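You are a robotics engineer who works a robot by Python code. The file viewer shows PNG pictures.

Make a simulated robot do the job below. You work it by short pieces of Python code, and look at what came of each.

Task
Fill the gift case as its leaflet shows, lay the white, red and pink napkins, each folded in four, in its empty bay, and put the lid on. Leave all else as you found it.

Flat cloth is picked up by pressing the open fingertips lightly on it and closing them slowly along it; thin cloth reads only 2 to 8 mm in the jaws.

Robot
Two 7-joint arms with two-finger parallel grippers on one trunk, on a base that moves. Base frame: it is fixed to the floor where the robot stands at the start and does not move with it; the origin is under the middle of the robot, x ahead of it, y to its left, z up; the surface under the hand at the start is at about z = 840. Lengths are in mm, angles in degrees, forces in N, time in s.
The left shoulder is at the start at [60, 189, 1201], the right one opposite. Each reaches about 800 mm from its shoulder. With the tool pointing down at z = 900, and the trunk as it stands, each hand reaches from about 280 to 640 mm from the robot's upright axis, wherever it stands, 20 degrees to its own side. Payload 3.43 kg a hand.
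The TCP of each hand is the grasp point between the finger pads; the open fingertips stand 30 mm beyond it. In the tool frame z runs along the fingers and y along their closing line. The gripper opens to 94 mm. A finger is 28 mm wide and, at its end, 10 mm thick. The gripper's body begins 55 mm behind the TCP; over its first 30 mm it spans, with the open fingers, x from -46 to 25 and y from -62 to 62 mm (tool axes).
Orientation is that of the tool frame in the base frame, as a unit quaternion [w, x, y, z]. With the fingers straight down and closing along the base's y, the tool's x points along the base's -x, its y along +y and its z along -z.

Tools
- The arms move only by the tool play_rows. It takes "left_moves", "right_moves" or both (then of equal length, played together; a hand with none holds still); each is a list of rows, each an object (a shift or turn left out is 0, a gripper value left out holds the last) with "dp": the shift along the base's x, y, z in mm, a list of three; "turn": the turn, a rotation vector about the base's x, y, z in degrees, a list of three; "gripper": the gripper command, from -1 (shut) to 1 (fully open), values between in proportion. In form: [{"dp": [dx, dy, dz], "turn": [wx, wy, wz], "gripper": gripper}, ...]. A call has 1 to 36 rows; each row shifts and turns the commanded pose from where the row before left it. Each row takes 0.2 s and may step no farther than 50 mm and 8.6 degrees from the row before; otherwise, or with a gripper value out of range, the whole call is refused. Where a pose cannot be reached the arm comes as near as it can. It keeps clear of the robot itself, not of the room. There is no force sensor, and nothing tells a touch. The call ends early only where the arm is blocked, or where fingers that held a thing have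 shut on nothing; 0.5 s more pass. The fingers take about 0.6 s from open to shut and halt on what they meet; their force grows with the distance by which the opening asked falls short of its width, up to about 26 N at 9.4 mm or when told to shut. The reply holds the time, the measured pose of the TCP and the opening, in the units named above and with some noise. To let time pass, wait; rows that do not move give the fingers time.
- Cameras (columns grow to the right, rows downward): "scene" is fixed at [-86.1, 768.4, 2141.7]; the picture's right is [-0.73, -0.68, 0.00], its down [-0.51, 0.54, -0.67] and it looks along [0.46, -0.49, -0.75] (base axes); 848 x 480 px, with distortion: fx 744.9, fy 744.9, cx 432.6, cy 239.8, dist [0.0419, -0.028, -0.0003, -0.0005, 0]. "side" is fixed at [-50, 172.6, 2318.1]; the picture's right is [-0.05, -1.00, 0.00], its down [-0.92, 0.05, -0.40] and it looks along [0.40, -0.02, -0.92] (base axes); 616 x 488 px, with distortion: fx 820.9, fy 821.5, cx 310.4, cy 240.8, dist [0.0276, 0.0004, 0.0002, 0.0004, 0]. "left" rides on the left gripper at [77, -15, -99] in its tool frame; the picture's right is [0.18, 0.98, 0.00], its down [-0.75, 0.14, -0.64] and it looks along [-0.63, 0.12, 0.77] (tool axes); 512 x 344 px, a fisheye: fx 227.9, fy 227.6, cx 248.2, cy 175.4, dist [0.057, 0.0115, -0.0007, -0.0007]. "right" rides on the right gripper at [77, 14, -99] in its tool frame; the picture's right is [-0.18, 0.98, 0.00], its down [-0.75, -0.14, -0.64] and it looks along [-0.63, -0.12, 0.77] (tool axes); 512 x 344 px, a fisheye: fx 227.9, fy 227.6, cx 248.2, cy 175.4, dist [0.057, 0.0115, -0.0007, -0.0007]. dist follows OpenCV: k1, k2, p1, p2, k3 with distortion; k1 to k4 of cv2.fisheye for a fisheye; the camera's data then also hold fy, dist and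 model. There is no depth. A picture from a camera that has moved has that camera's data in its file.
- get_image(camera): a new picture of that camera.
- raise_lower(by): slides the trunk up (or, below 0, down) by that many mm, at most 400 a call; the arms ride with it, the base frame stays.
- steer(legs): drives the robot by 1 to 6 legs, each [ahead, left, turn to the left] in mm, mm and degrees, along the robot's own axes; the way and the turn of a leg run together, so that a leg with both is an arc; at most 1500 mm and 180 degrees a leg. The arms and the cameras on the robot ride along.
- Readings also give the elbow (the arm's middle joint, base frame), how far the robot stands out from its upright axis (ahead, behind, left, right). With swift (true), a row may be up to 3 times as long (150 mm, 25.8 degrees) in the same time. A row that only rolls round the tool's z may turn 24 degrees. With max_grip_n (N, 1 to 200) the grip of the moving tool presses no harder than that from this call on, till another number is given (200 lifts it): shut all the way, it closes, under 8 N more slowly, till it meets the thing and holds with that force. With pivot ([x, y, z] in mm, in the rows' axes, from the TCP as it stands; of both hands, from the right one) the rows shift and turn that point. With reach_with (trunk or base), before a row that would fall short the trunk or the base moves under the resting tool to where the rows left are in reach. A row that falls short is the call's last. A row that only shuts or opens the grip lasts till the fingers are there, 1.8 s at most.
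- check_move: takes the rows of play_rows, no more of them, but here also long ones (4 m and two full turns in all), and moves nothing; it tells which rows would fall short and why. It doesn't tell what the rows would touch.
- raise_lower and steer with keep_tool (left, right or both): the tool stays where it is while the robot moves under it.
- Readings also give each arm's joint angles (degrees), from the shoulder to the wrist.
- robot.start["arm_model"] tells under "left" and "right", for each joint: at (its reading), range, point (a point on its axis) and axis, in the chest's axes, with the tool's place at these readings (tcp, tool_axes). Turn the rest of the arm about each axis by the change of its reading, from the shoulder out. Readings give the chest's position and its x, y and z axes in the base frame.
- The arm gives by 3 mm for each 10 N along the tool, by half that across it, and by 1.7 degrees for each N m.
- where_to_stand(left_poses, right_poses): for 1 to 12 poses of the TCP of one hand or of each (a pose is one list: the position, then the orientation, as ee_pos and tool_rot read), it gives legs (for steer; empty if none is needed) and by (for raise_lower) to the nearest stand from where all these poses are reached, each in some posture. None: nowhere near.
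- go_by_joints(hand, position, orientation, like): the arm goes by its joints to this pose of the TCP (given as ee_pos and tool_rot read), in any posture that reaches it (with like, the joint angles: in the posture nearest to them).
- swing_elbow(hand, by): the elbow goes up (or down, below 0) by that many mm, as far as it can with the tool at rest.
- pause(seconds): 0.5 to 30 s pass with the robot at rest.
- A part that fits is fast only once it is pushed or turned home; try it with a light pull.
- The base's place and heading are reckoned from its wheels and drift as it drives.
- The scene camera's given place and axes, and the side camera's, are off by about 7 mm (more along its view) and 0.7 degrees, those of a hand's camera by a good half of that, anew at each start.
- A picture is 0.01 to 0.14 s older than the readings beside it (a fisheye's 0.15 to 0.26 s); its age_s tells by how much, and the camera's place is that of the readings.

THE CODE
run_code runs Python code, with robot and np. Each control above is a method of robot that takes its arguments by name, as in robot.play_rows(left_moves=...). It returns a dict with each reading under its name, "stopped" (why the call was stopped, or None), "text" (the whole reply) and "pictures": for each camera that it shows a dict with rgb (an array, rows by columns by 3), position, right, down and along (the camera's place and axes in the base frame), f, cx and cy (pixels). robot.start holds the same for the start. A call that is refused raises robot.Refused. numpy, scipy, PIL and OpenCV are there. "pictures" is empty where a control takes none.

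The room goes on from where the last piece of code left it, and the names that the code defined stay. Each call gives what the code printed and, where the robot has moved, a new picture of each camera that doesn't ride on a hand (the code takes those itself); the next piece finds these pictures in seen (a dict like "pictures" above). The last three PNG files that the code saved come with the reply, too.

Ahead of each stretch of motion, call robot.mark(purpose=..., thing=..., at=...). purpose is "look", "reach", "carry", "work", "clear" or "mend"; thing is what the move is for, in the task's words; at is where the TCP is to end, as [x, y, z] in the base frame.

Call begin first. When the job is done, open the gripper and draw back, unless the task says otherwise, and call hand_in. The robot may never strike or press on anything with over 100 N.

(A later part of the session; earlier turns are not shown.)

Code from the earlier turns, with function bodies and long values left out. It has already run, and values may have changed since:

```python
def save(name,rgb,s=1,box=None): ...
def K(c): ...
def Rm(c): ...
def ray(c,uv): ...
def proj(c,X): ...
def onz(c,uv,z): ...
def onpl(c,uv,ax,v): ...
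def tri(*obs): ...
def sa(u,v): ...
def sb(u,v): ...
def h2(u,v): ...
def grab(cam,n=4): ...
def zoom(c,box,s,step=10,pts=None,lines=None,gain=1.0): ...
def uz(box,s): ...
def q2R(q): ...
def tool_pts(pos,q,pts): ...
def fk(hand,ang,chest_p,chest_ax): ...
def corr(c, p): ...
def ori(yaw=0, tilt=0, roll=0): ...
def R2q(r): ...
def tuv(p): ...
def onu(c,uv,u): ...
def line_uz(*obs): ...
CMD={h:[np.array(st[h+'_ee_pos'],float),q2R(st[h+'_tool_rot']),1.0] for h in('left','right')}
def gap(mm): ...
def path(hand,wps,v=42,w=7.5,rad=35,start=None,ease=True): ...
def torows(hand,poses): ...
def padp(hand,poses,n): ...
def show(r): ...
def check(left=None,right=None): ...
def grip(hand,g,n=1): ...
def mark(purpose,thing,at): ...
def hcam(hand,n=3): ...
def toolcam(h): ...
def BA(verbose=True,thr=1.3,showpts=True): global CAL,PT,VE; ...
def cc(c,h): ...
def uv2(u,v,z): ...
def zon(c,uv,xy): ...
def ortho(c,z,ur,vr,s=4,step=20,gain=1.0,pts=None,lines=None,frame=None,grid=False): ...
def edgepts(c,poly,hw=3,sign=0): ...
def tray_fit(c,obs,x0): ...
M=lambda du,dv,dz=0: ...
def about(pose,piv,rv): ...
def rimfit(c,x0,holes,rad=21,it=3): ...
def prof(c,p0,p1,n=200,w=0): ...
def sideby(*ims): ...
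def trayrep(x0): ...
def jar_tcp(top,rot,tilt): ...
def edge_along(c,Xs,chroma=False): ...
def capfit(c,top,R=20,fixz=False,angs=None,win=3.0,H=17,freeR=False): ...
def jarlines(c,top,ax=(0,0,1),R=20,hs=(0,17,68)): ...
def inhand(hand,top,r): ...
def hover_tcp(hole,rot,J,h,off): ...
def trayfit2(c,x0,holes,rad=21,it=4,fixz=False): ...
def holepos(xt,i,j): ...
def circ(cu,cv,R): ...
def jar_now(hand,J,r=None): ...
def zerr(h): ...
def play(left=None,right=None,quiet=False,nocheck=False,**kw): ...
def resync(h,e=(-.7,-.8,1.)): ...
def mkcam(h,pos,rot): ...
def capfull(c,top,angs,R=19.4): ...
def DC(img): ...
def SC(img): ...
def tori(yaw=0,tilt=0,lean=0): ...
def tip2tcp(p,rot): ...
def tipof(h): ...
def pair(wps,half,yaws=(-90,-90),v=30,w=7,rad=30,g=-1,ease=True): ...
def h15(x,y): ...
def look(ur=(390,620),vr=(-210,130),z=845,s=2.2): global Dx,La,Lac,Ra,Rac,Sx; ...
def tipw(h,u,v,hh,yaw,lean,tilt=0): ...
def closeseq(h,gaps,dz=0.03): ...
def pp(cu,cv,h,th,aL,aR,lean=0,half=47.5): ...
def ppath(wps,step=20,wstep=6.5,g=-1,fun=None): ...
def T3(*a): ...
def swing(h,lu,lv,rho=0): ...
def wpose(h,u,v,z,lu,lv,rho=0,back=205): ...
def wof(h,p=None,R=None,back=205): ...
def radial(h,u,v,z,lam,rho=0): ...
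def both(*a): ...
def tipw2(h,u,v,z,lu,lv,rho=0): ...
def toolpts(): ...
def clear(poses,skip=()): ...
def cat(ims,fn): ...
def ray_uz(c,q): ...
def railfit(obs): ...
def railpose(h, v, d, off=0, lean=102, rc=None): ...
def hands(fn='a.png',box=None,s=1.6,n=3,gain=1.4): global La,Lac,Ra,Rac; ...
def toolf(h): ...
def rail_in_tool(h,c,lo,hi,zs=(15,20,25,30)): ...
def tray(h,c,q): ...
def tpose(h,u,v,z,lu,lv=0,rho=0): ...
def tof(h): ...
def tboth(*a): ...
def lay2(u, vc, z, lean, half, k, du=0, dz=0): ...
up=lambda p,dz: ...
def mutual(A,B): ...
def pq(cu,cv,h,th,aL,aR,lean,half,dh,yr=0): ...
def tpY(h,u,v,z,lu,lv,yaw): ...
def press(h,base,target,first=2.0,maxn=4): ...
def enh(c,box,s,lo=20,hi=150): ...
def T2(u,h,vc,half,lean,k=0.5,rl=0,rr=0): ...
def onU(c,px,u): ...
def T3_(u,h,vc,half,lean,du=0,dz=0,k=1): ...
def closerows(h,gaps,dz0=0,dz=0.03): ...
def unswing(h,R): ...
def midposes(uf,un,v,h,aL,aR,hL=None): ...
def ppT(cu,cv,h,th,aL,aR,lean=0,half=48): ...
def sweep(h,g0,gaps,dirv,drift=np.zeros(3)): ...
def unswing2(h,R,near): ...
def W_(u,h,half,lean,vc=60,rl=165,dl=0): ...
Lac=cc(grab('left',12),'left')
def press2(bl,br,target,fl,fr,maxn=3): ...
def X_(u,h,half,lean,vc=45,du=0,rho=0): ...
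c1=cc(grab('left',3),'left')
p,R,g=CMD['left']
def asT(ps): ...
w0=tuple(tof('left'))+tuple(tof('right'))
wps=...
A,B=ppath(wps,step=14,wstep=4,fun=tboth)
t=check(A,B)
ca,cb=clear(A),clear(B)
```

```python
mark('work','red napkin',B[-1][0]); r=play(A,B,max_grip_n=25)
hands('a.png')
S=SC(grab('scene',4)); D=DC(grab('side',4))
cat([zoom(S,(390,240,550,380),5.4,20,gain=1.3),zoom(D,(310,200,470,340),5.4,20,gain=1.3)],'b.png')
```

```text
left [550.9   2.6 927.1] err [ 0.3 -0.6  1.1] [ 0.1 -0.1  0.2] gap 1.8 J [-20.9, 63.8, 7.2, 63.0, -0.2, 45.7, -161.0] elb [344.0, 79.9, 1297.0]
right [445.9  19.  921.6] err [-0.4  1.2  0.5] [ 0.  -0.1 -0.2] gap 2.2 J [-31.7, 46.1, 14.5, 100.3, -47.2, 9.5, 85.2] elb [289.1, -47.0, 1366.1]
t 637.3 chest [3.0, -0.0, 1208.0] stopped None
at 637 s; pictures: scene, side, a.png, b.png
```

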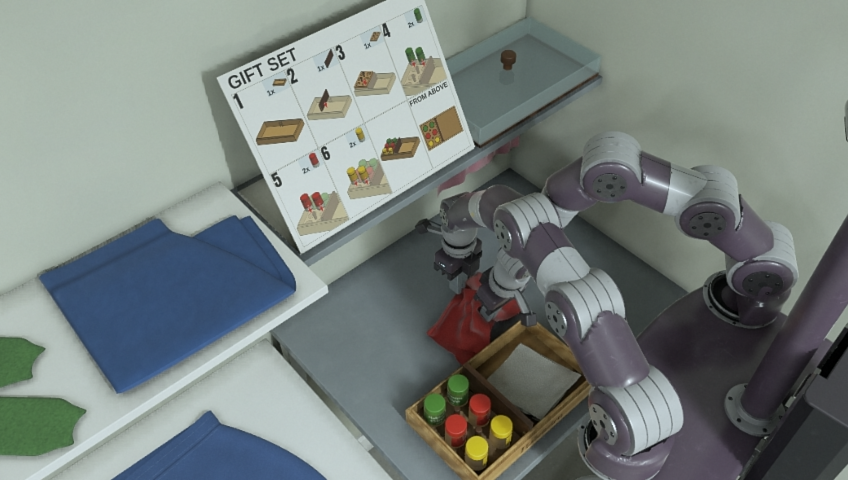

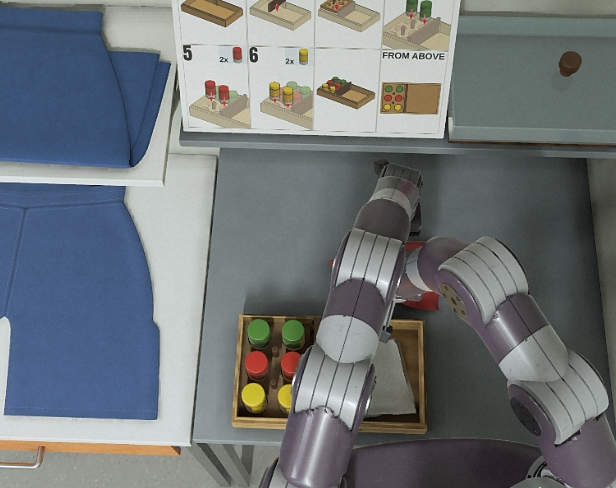

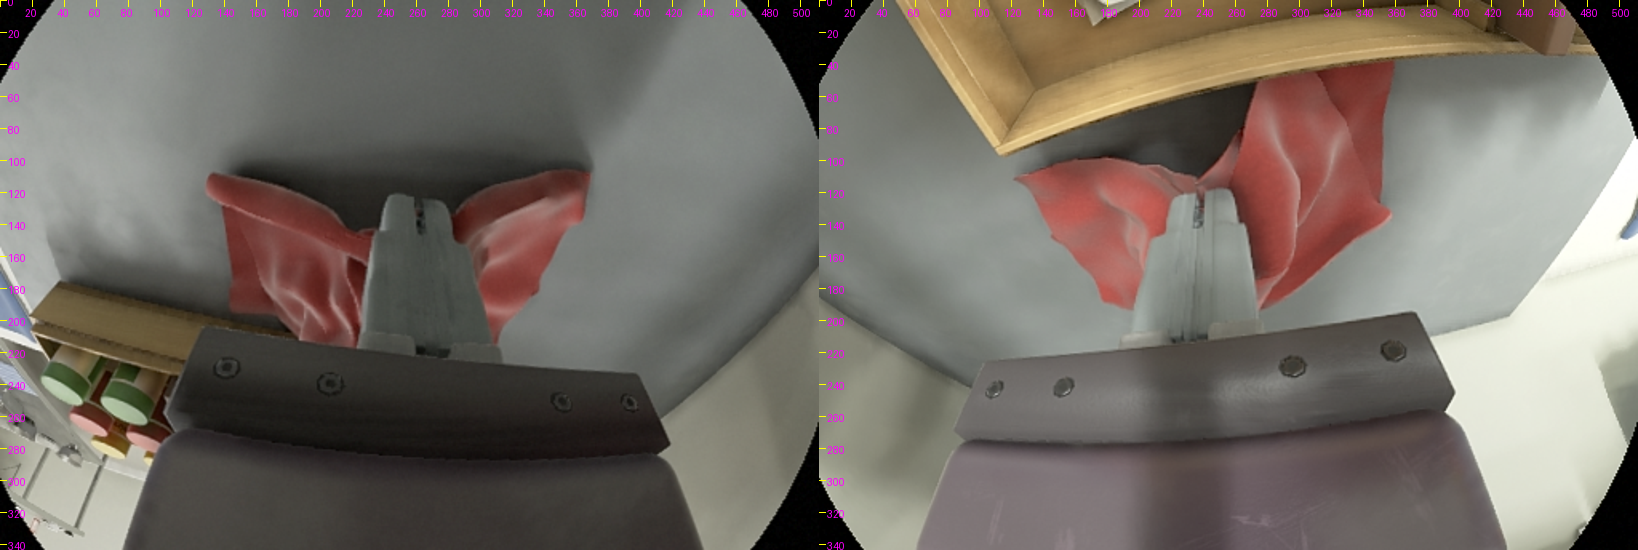

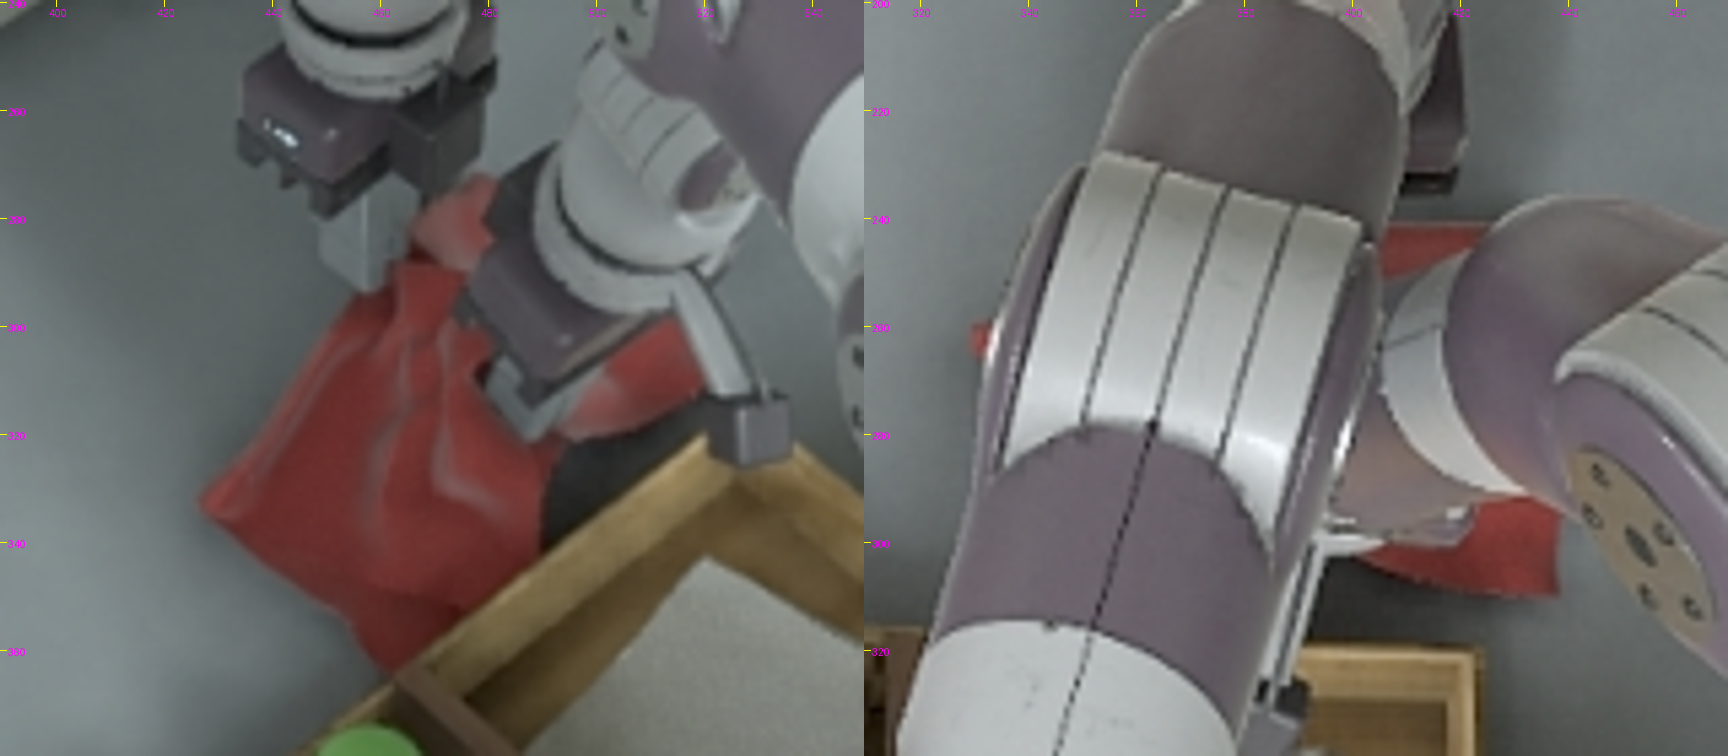

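```python
w0=tuple(tof('left'))+tuple(tof('right'))
wps=[w0]+[asT(ppT(*a)) for a in [(491,56,75,10,-1,15,8,49.5),(484,58,108,25,-1,13,15,49.5),(473,66,136,52,-1,13,14,49.5),(450,88,156,90,-1,12,11,49.5)]]
wps=[tuple(w) for w in wps]
for w in wps: print(np.round(w,1), round(np.hypot(w[0]-w[6],w[1]-w[7]),1))
A,B=ppath(wps,step=18,wstep=6.5,fun=tboth)
t=check(A,B); print(len(A),t); print(mutual(A,B)); ca,cb=clear(A),clear(B); print(ca,cb)
```

```text
[548.  54. 896.   0.   0. -87. 450.  60. 892.  14.   2. -92.] 98.2
[540.7  64.6 918.5   7.   -0.2 -80.  441.3  51.4 915.   22.8   2.6 -79.8] 100.4
[529.9  78.9 951.5  14.1  -0.4 -65.1 438.1  41.1 948.   26.7   5.7 -64.3] 99.2
[504.5 105.  979.5  13.4  -0.8 -38.1 441.5  31.  976.   21.9  10.5 -36.7] 97.2
[451.  137.5 999.5  11.   -1.   -0.1 449.   42.5 996.   10.8  12.1   1.2] 95.0
18 every row is in reach
[27, 33, 36, 32, 29, 28, 28, 28, 28, 29, 29, 29, 28, 27, 25, 24, 24, 24]
{'shelf': (24, 3), 'leaflet': (36, 4), 'wshelf': (191, 17), 'wall': (332, 0), 'case': (105, 17), 'jars': (92, 17), 'table': (58, 0)} {'shelf': (93, 17), 'leaflet': (97, 17), 'wshelf': (326, 0), 'wall': (247, 13), 'case': (23, 2), 'jars': (83, 0), 'table': (50, 0)}
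at 637 s; pictures: scene, side
```

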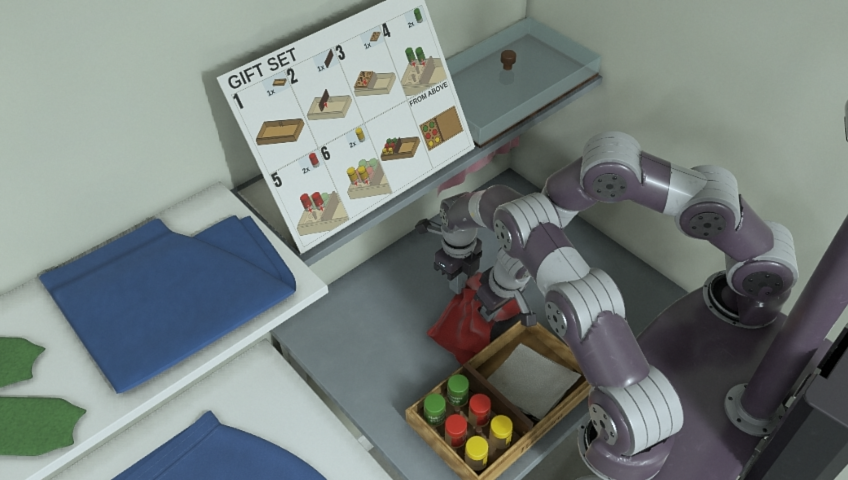

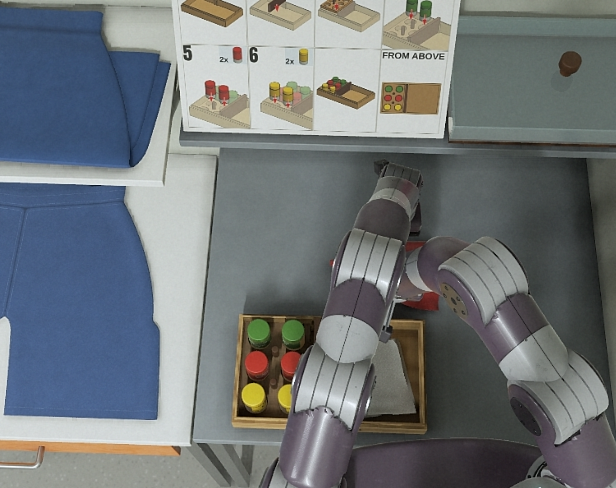

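```python
mark('carry','red napkin',B[-1][0]); r=play(A,B,max_grip_n=25)
hands('a.png')
S=SC(grab('scene',4)); D=DC(grab('side',4))
cat([zoom(S,(410,240,570,380),5.4,20,gain=1.3),zoom(D,(300,200,460,340),5.4,20,gain=1.3)],'b.png')
```

```text
left [ 456.4   96.  1030. ] err [ 0.3 -0.3  1.1] [0.1 0.2 0. ] gap 1.8 J [-13.5, 22.1, 22.4, 104.0, -1.6, 20.7, -80.4] elb [249.9, 143.1, 1445.0]
right [ 444.5   -3.2 1025.2] err [-0.4  1.6  0.4] [-0.1  0.1 -0.1] gap 2.1 J [-23.3, 39.3, -6.9, 120.0, -156.1, -13.3, 94.8] elb [258.0, -104.0, 1447.0]
t 641.4 chest [2.2, 0.4, 1208.5] stopped None
at 642 s; pictures: scene, side, a.png, b.png
```

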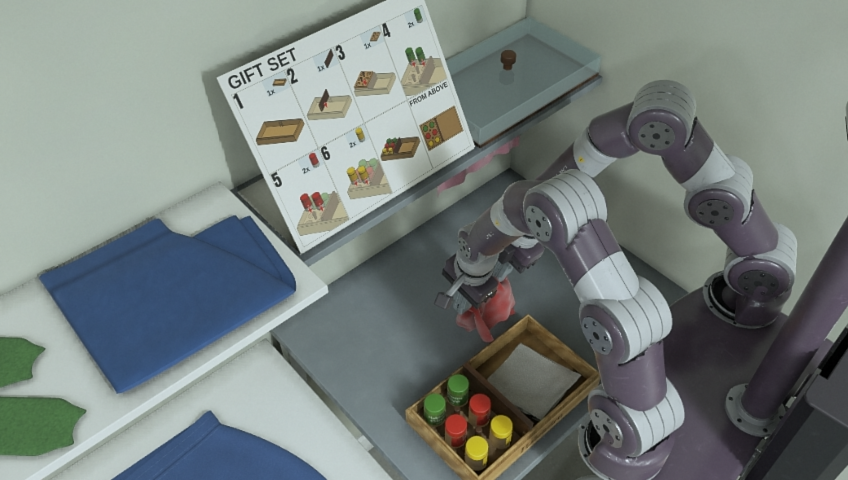

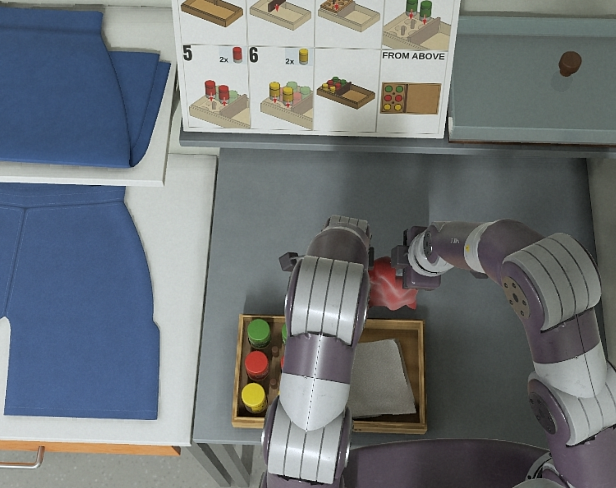

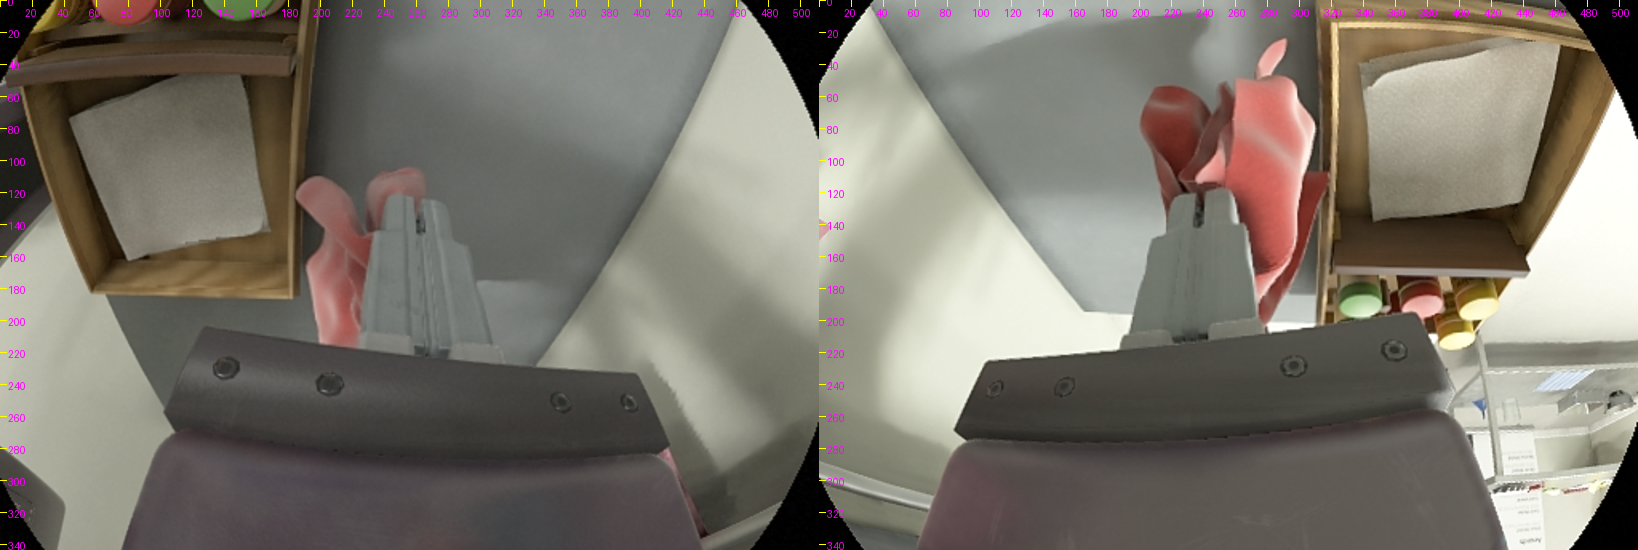

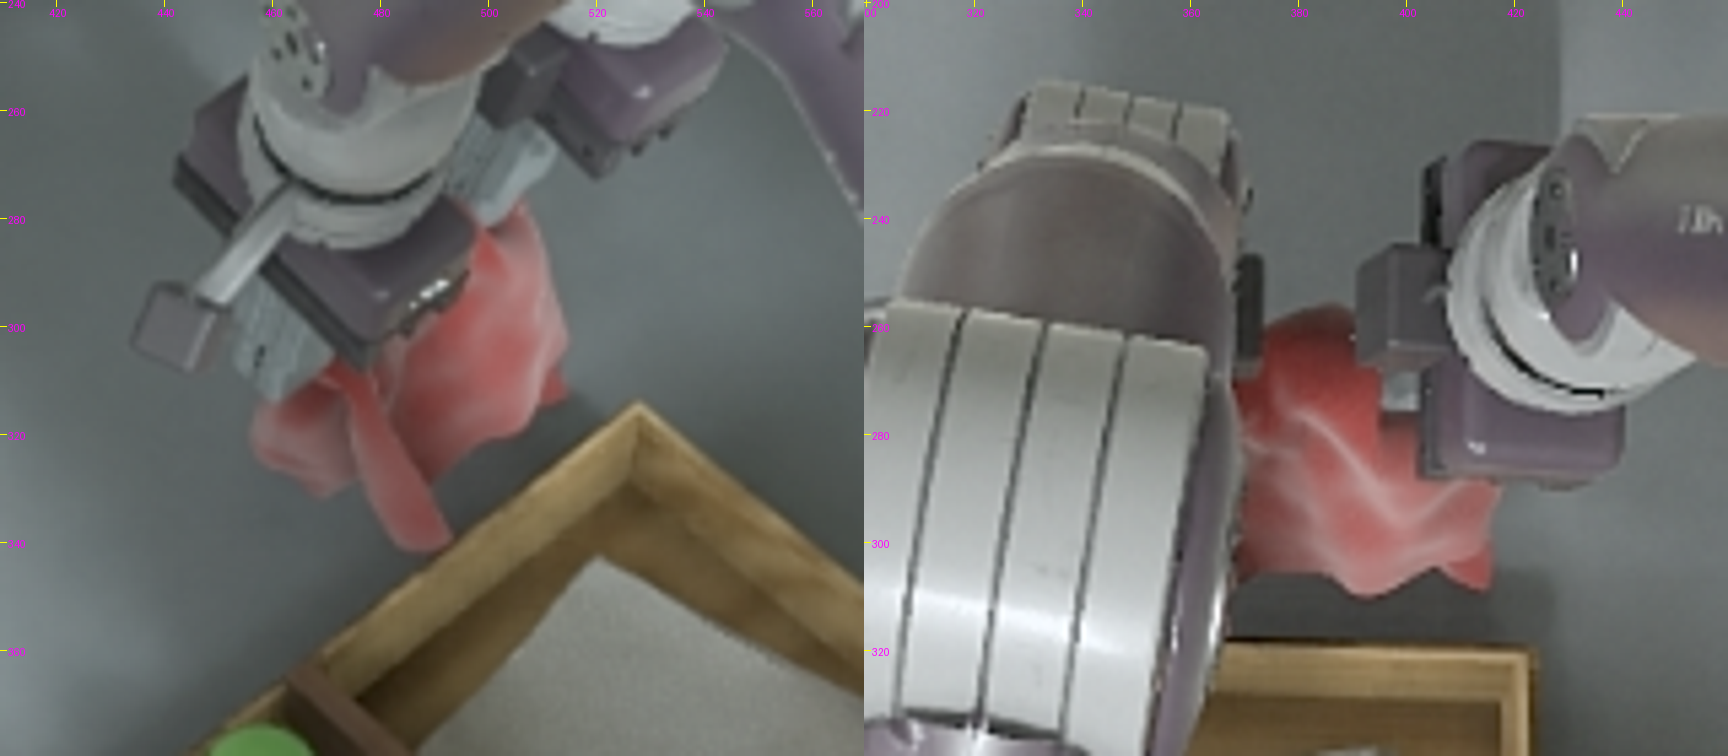

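```python
Rac=cc(grab('right',8),'right'); Lac=cc(grab('left',8),'left')
cat([zoom(Rac,(190,15,330,205),5,10,gain=1.1),zoom(Lac,(170,90,290,220),6,10,gain=1.2)],'b.png')
print(tuv(tri((D,(416,308)),(S,(514.5,313)))[0]), tuv(tri((Rac,(290,25)),(S,(514.5,313)))[0]))
print(tuv(tri((Lac,(190,115)),(S,(490,340)))[0]),tuv(tri((Lac,(250,105)),(S,(457,322)))[0]))
```

```text
[428.1   3.2 874.5] [420.2   9.5 886.5]
[408.3  96.4 887.7] [461.  137.  935.4]
at 642 s; pictures: b.png
```

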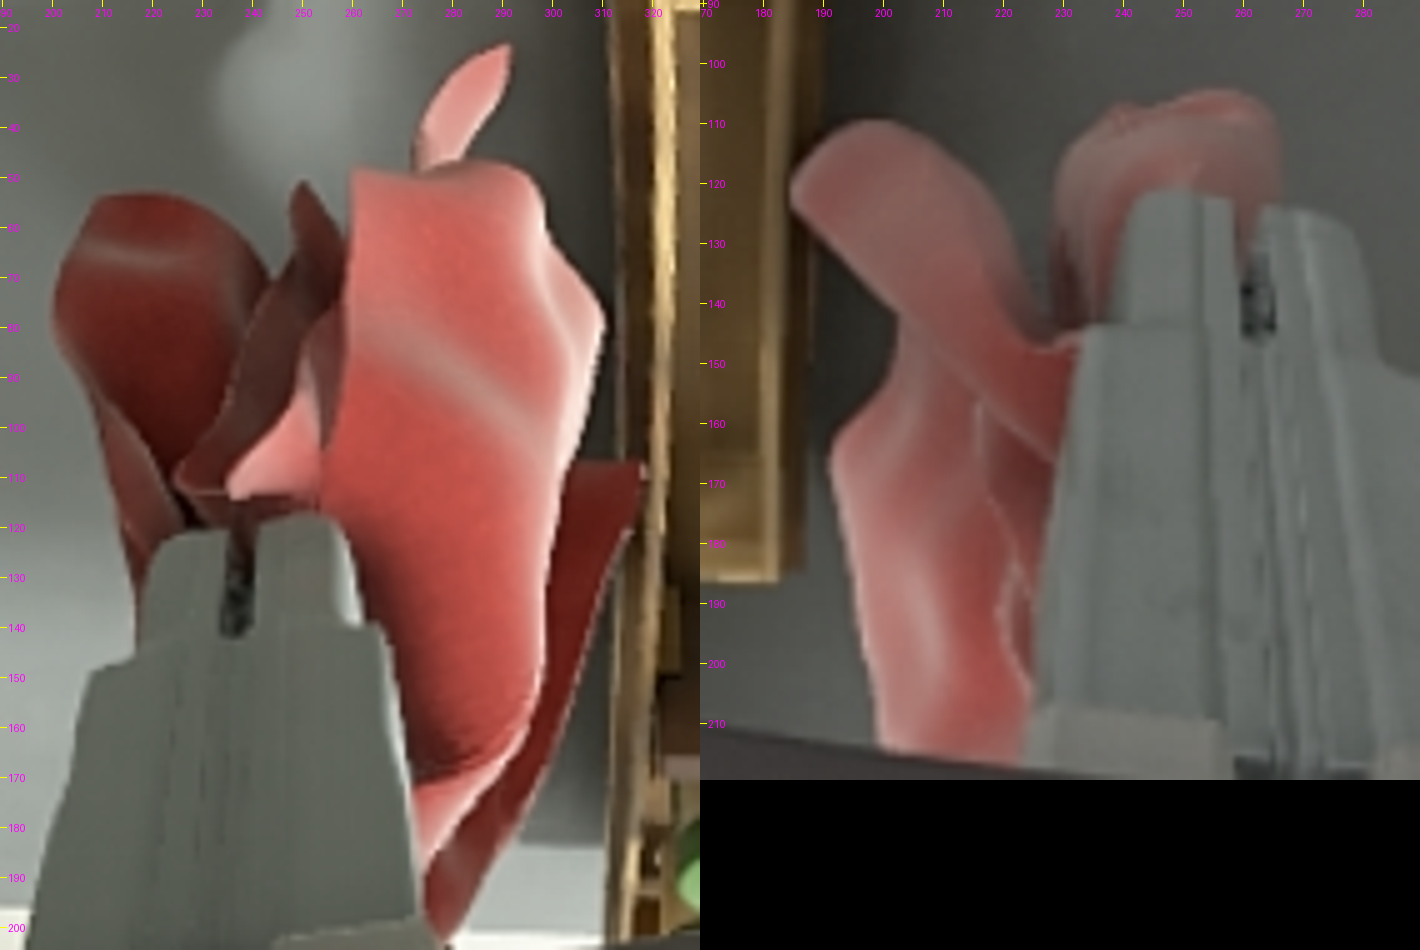

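```python
P=np.array([449,38.5,996.])
for nm,px in [('A',(291,23)),('D',(260,49)),('D2',(295,49)),('B',(250,51)),('C',(210,55)),('C2',(243,70)),('nearfold',(318,108))]:
    o,d=ray(Rac,px); print(nm,[np.round(tuv(o+d*(z-o[2])/d[2])) for z in (900,885,870)])
for nm,px in [('nf',(185,122)),('nf2',(200,109)),('ff',(258,104)),('ff2',(232,115))]:
    o,d=ray(Lac,px); print(nm,[np.round(tuv(o+d*(z-o[2])/d[2])) for z in (930,900,885,870)])
for nm,px in [('s1',(456,320)),('s2',(469,332)),('s3',(487,341)),('s4',(493,339))]:
    o,d=ray(S,px); print(nm,[np.round(tuv(o+d*(z-o[2])/d[2])) for z in (930,900,885,870)])
S=SC(grab('scene',10)); zoom(S,(445,270,525,350),11,10,gain=1.2).save('b.png')
```

```text
A [array([417.,   3., 900.]), array([417.,   7., 885.]), array([418.,  12., 870.])]
D [array([447.,  24., 900.]), array([449.,  30., 885.]), array([452.,  36., 870.])]
D2 [array([415.,  27., 900.]), array([416.,  33., 885.]), array([416.,  39., 870.])]
B [array([456.,  25., 900.]), array([459.,  31., 885.]), array([463.,  37., 870.])]
C [array([495.,  24., 900.]), array([501.,  30., 885.]), array([507.,  36., 870.])]
C2 [array([466.,  44., 900.]), array([470.,  52., 885.]), array([475.,  59., 870.])]
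nearfold [array([395.,  94., 900.]), array([393., 105., 885.]), array([392., 116., 870.])]
nf [array([404., 110., 930.]), array([403.,  94., 900.]), array([403.,  86., 885.]), array([403.,  77., 870.])]
nf2 [array([417., 124., 930.]), array([418., 110., 900.]), array([419., 103., 885.]), array([420.,  96., 870.])]
ff [array([469., 134., 930.]), array([479., 121., 900.]), array([484., 115., 885.]), array([489., 108., 870.])]
ff2 [array([447., 120., 930.]), array([453., 105., 900.]), array([456.,  98., 885.]), array([459.,  90., 870.])]
s1 [array([469., 135., 930.]), array([485., 120., 900.]), array([492., 112., 885.]), array([500., 105., 870.])]
s2 [array([431., 136., 930.]), array([445., 121., 900.]), array([452., 113., 885.]), array([460., 106., 870.])]
s3 [array([391., 125., 930.]), array([405., 109., 900.]), array([412., 101., 885.]), array([419.,  94., 870.])]
s4 [array([387., 113., 930.]), array([400.,  97., 900.]), array([407.,  89., 885.]), array([414.,  81., 870.])]
at 642 s; pictures: b.png
```

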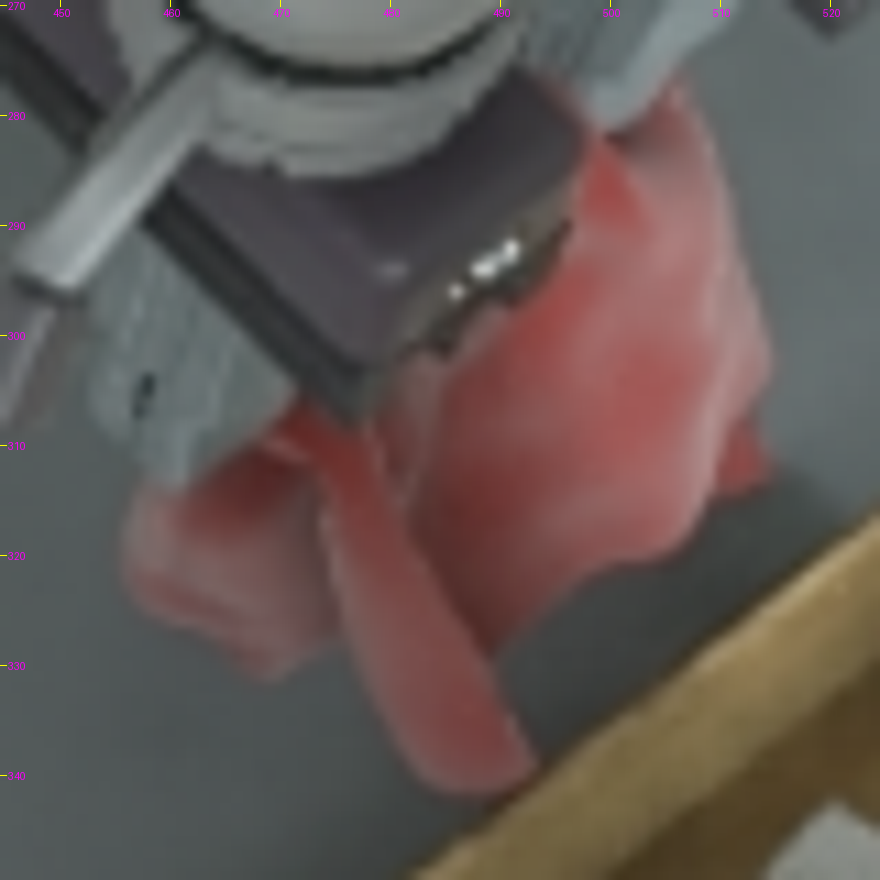

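```python
w0=tuple(tof('left'))+tuple(tof('right'))
wps=[w0]+[tuple(asT(ppT(*a))) for a in [(405,96,146,90,-1,12,10,49.5),(348,103,112,90,-1,12,9,49.5),(300,104,80,90,-1,12,7,49.5),(272,104,60,90,-1,12,5,49.5),(255,104,42,90,-1,12,3,49.5)]]
A,B=ppath(wps,step=16,wstep=6.5,fun=tboth)
t=check(A,B); print(len(A),t); print(mutual(A,B)); ca,cb=clear(A),clear(B); print(ca,cb)
```

```text
17 every row is in reach
[24, 24, 24, 24, 24, 24, 24, 24, 24, 24, 24, 24, 24, 24, 24, 24, 24]
{'shelf': (96, 0), 'leaflet': (98, 0), 'wshelf': (191, 0), 'wall': (434, 0), 'case': (0, 15), 'jars': (10, 16), 'table': (44, 16)} {'shelf': (98, 0), 'leaflet': (101, 0), 'wshelf': (351, 3), 'wall': (261, 0), 'case': (0, 14), 'jars': (106, 16), 'table': (38, 16)}
at 642 s; pictures: scene, side
```

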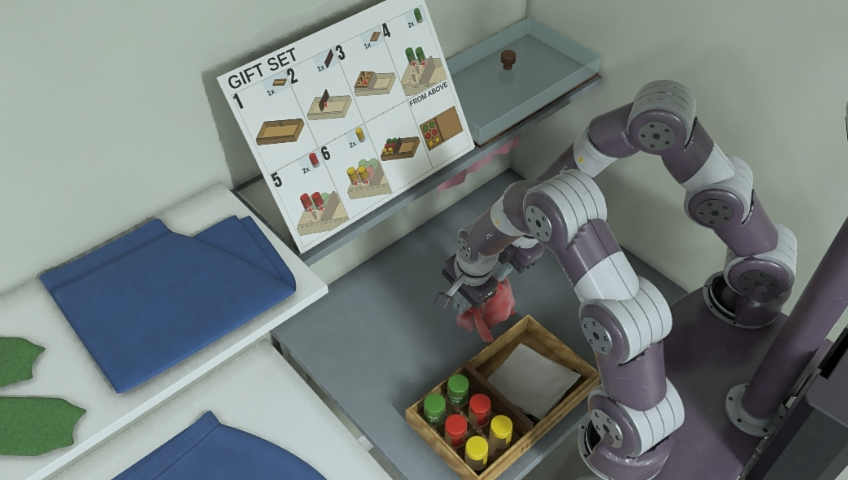

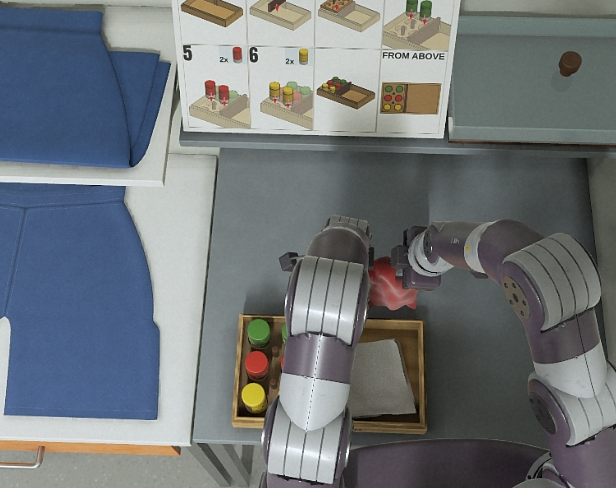

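```python
mark('carry','red napkin',B[-1][0]); r=play(A,B,max_grip_n=25)
def bayviews(z=862):
    global S,D
    hands('a.png')
    S=SC(grab('scene',4)); D=DC(grab('side',4))
    cat([ortho(c,z,(195,425),(-20,200),s=4,gain=1.2) for c in (D,S)],'b.png')
    cat([ortho(c,z,(195,425),(-20,200),s=4,gain=1.2) for c in (Lac,Rac)],'c.png')
bayviews()
```

```text
left [269.6 129.3 916.3] err [ 2.  -0.6  0.8] [-0.1 -0.2  0.1] gap 1.8 J [-15.7, 2.5, 63.7, 112.9, -8.0, -2.4, -71.6] elb [220.1, 144.0, 1392.1]
right [256.2  29.  911.8] err [-0.   0.3  0.5] [ 0.1  0.1 -0.1] gap 2.1 J [-44.2, -0.7, 74.9, 93.4, -103.9, -5.7, 63.8] elb [175.1, -77.0, 1369.3]
t 647.0 chest [1.1, 0.3, 1200.1] stopped None
at 647 s; pictures: scene, side, a.png, b.png, c.png
```

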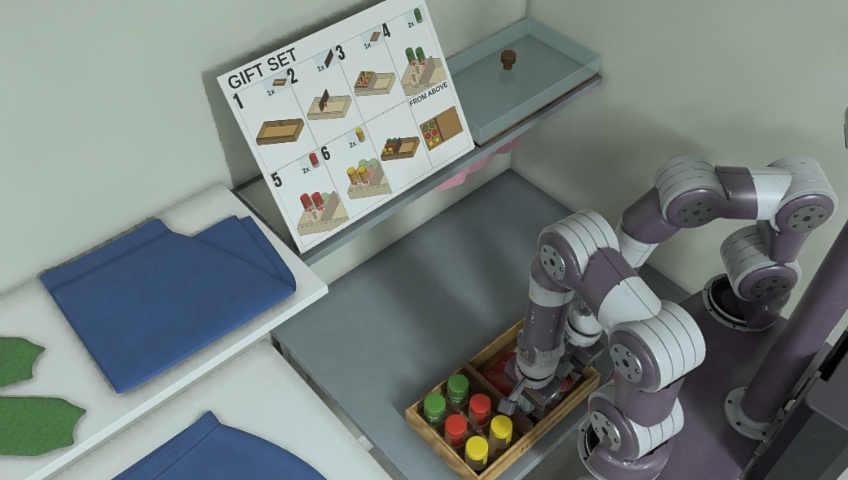

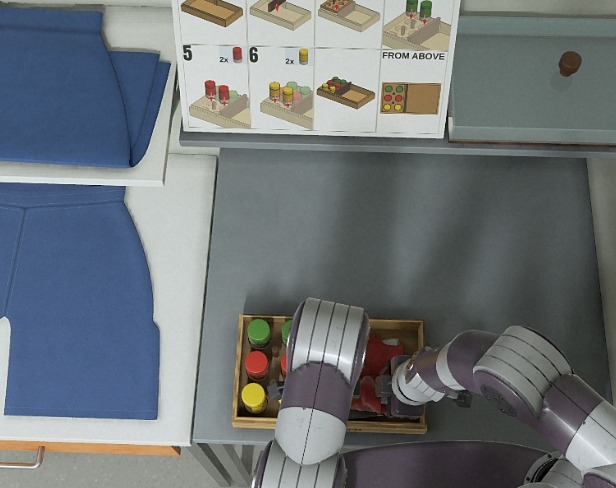

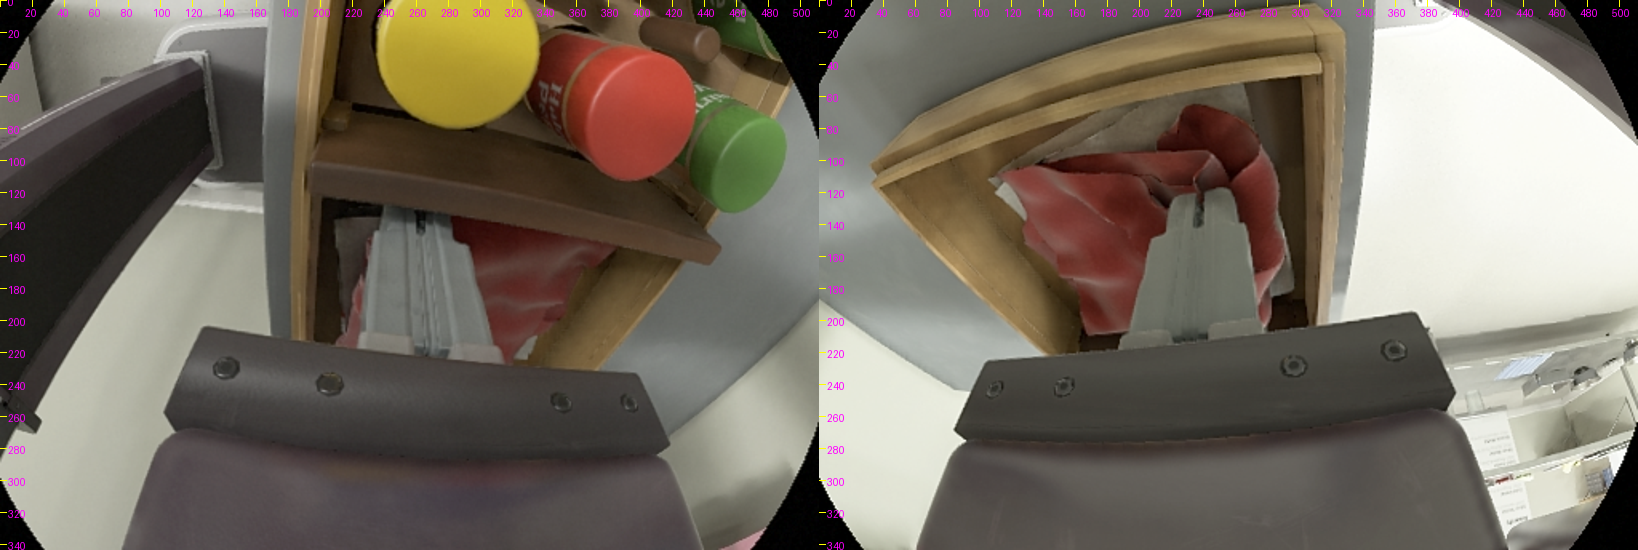

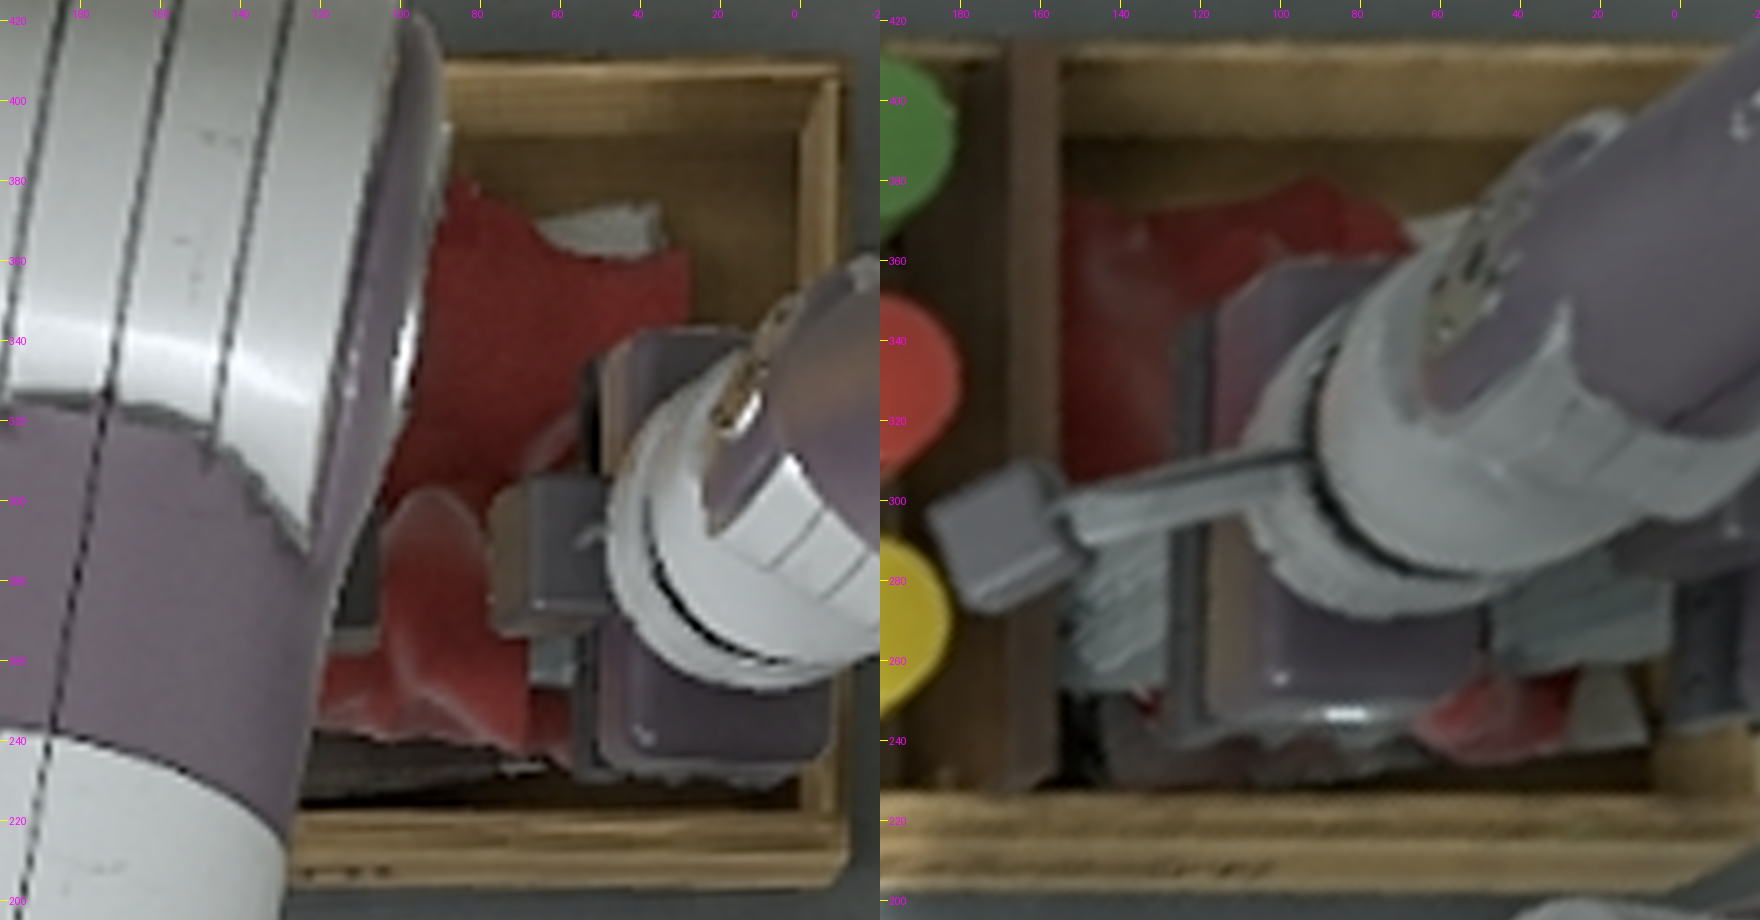

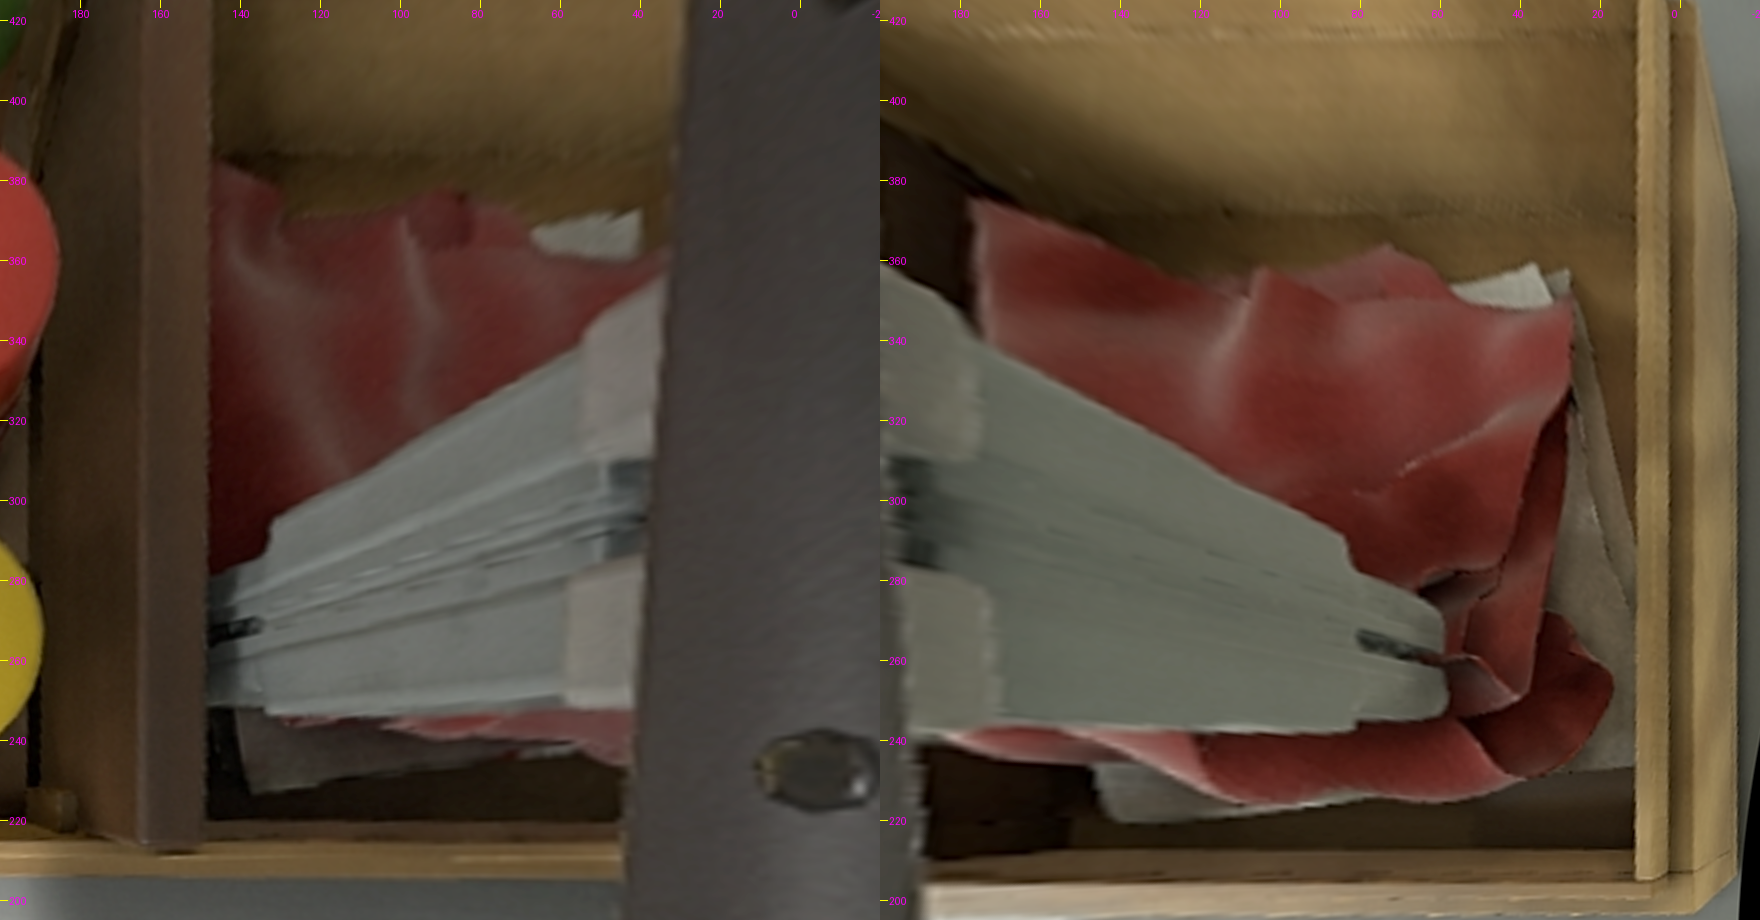

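```python
w0=tuple(tof('left'))+tuple(tof('right'))
w1=tuple(asT(ppT(249,103,30,90,-1,12,1,49.5)))
A,B=ppath([w0,w1],step=8,wstep=4,fun=tboth)
pl,Rl,_=A[-1]; pr,Rr,_=B[-1]
A+=[(pl,Rl,gap(10)),(pl,Rl,gap(20))]; B+=[(pr,Rr,gap(10)),(pr,Rr,gap(20))]
w2=list(w1); w2[2]+=45; w2[8]+=45; w2[1]+=2; w2[7]-=4
w3=(330,235,990,4,0,0, 325,-35,985,2,4,0)
A2,B2=ppath([w1,tuple(w2),(272,190,955,2,0,0, 270,20,950,1,8,0),w3],step=22,wstep=6,g=gap(20),fun=tboth)
t=check(A+A2,B+B2); print(len(A),len(A2),t); print(mutual(A+A2,B+B2)); ca,cb=clear(A+A2),clear(B+B2); print(ca,cb)
if 'every row' in t:
    mark('clear','red napkin',B[-1][0]); r=play(A,B,max_grip_n=25)
    mark('clear','red napkin',B2[-1][0]); r=play(A2,B2,max_grip_n=25)
    bayviews(868)
```

```text
5 11 every row is in reach
[24, 24, 24, 24, 24, 24, 25, 29, 42, 67, 92, 114, 135, 157, 177, 184]
{'shelf': (186, 15), 'leaflet': (187, 15), 'wshelf': (170, 15), 'wall': (448, 5), 'case': (0, 0), 'jars': (10, 7), 'table': (33, 4)} {'shelf': (183, 15), 'leaflet': (190, 15), 'wshelf': (407, 9), 'wall': (201, 15), 'case': (0, 0), 'jars': (105, 4), 'table': (27, 4)}
left [263.7 128.9 905.1] err [ 1.2 -0.4  1.6] [-0.2  0.2 -0.1] gap 19.5 J [-15.5, 10.2, 58.3, 114.8, -13.1, -4.5, -66.8] elb [242.1, 138.1, 1382.9]
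right [250.9  28.8 900.3] err [-0.3  0.6  1. ] [-0.2  0.3 -0.2] gap 20.2 J [-43.8, 1.9, 75.4, 91.5, -103.5, -7.2, 63.4] elb [181.0, -73.1, 1359.9]
t 649.4 chest [1.1, 0.3, 1200.1] stopped None
left [ 349.   203.8 1020.9] err [0.8 0.1 1. ] [ 0.   0.3 -0.1] gap 19.5 J [3.2, 20.1, 8.3, 134.2, 2.1, 13.6, -100.5] elb [220.0, 197.8, 1473.8]
right [ 318.6  -66.2 1014.6] err [-0.5  0.7 -0.3] [ 0.5  0.4 -0. ] gap 20.2 J [-23.1, 26.3, -0.8, 139.9, -163.8, -11.4, 102.6] elb [215.9, -121.9, 1472.9]
t 652.2 chest [1.5, 0.4, 1201.6] stopped None
at 652 s; pictures: scene, side, a.png, b.png, c.png
```

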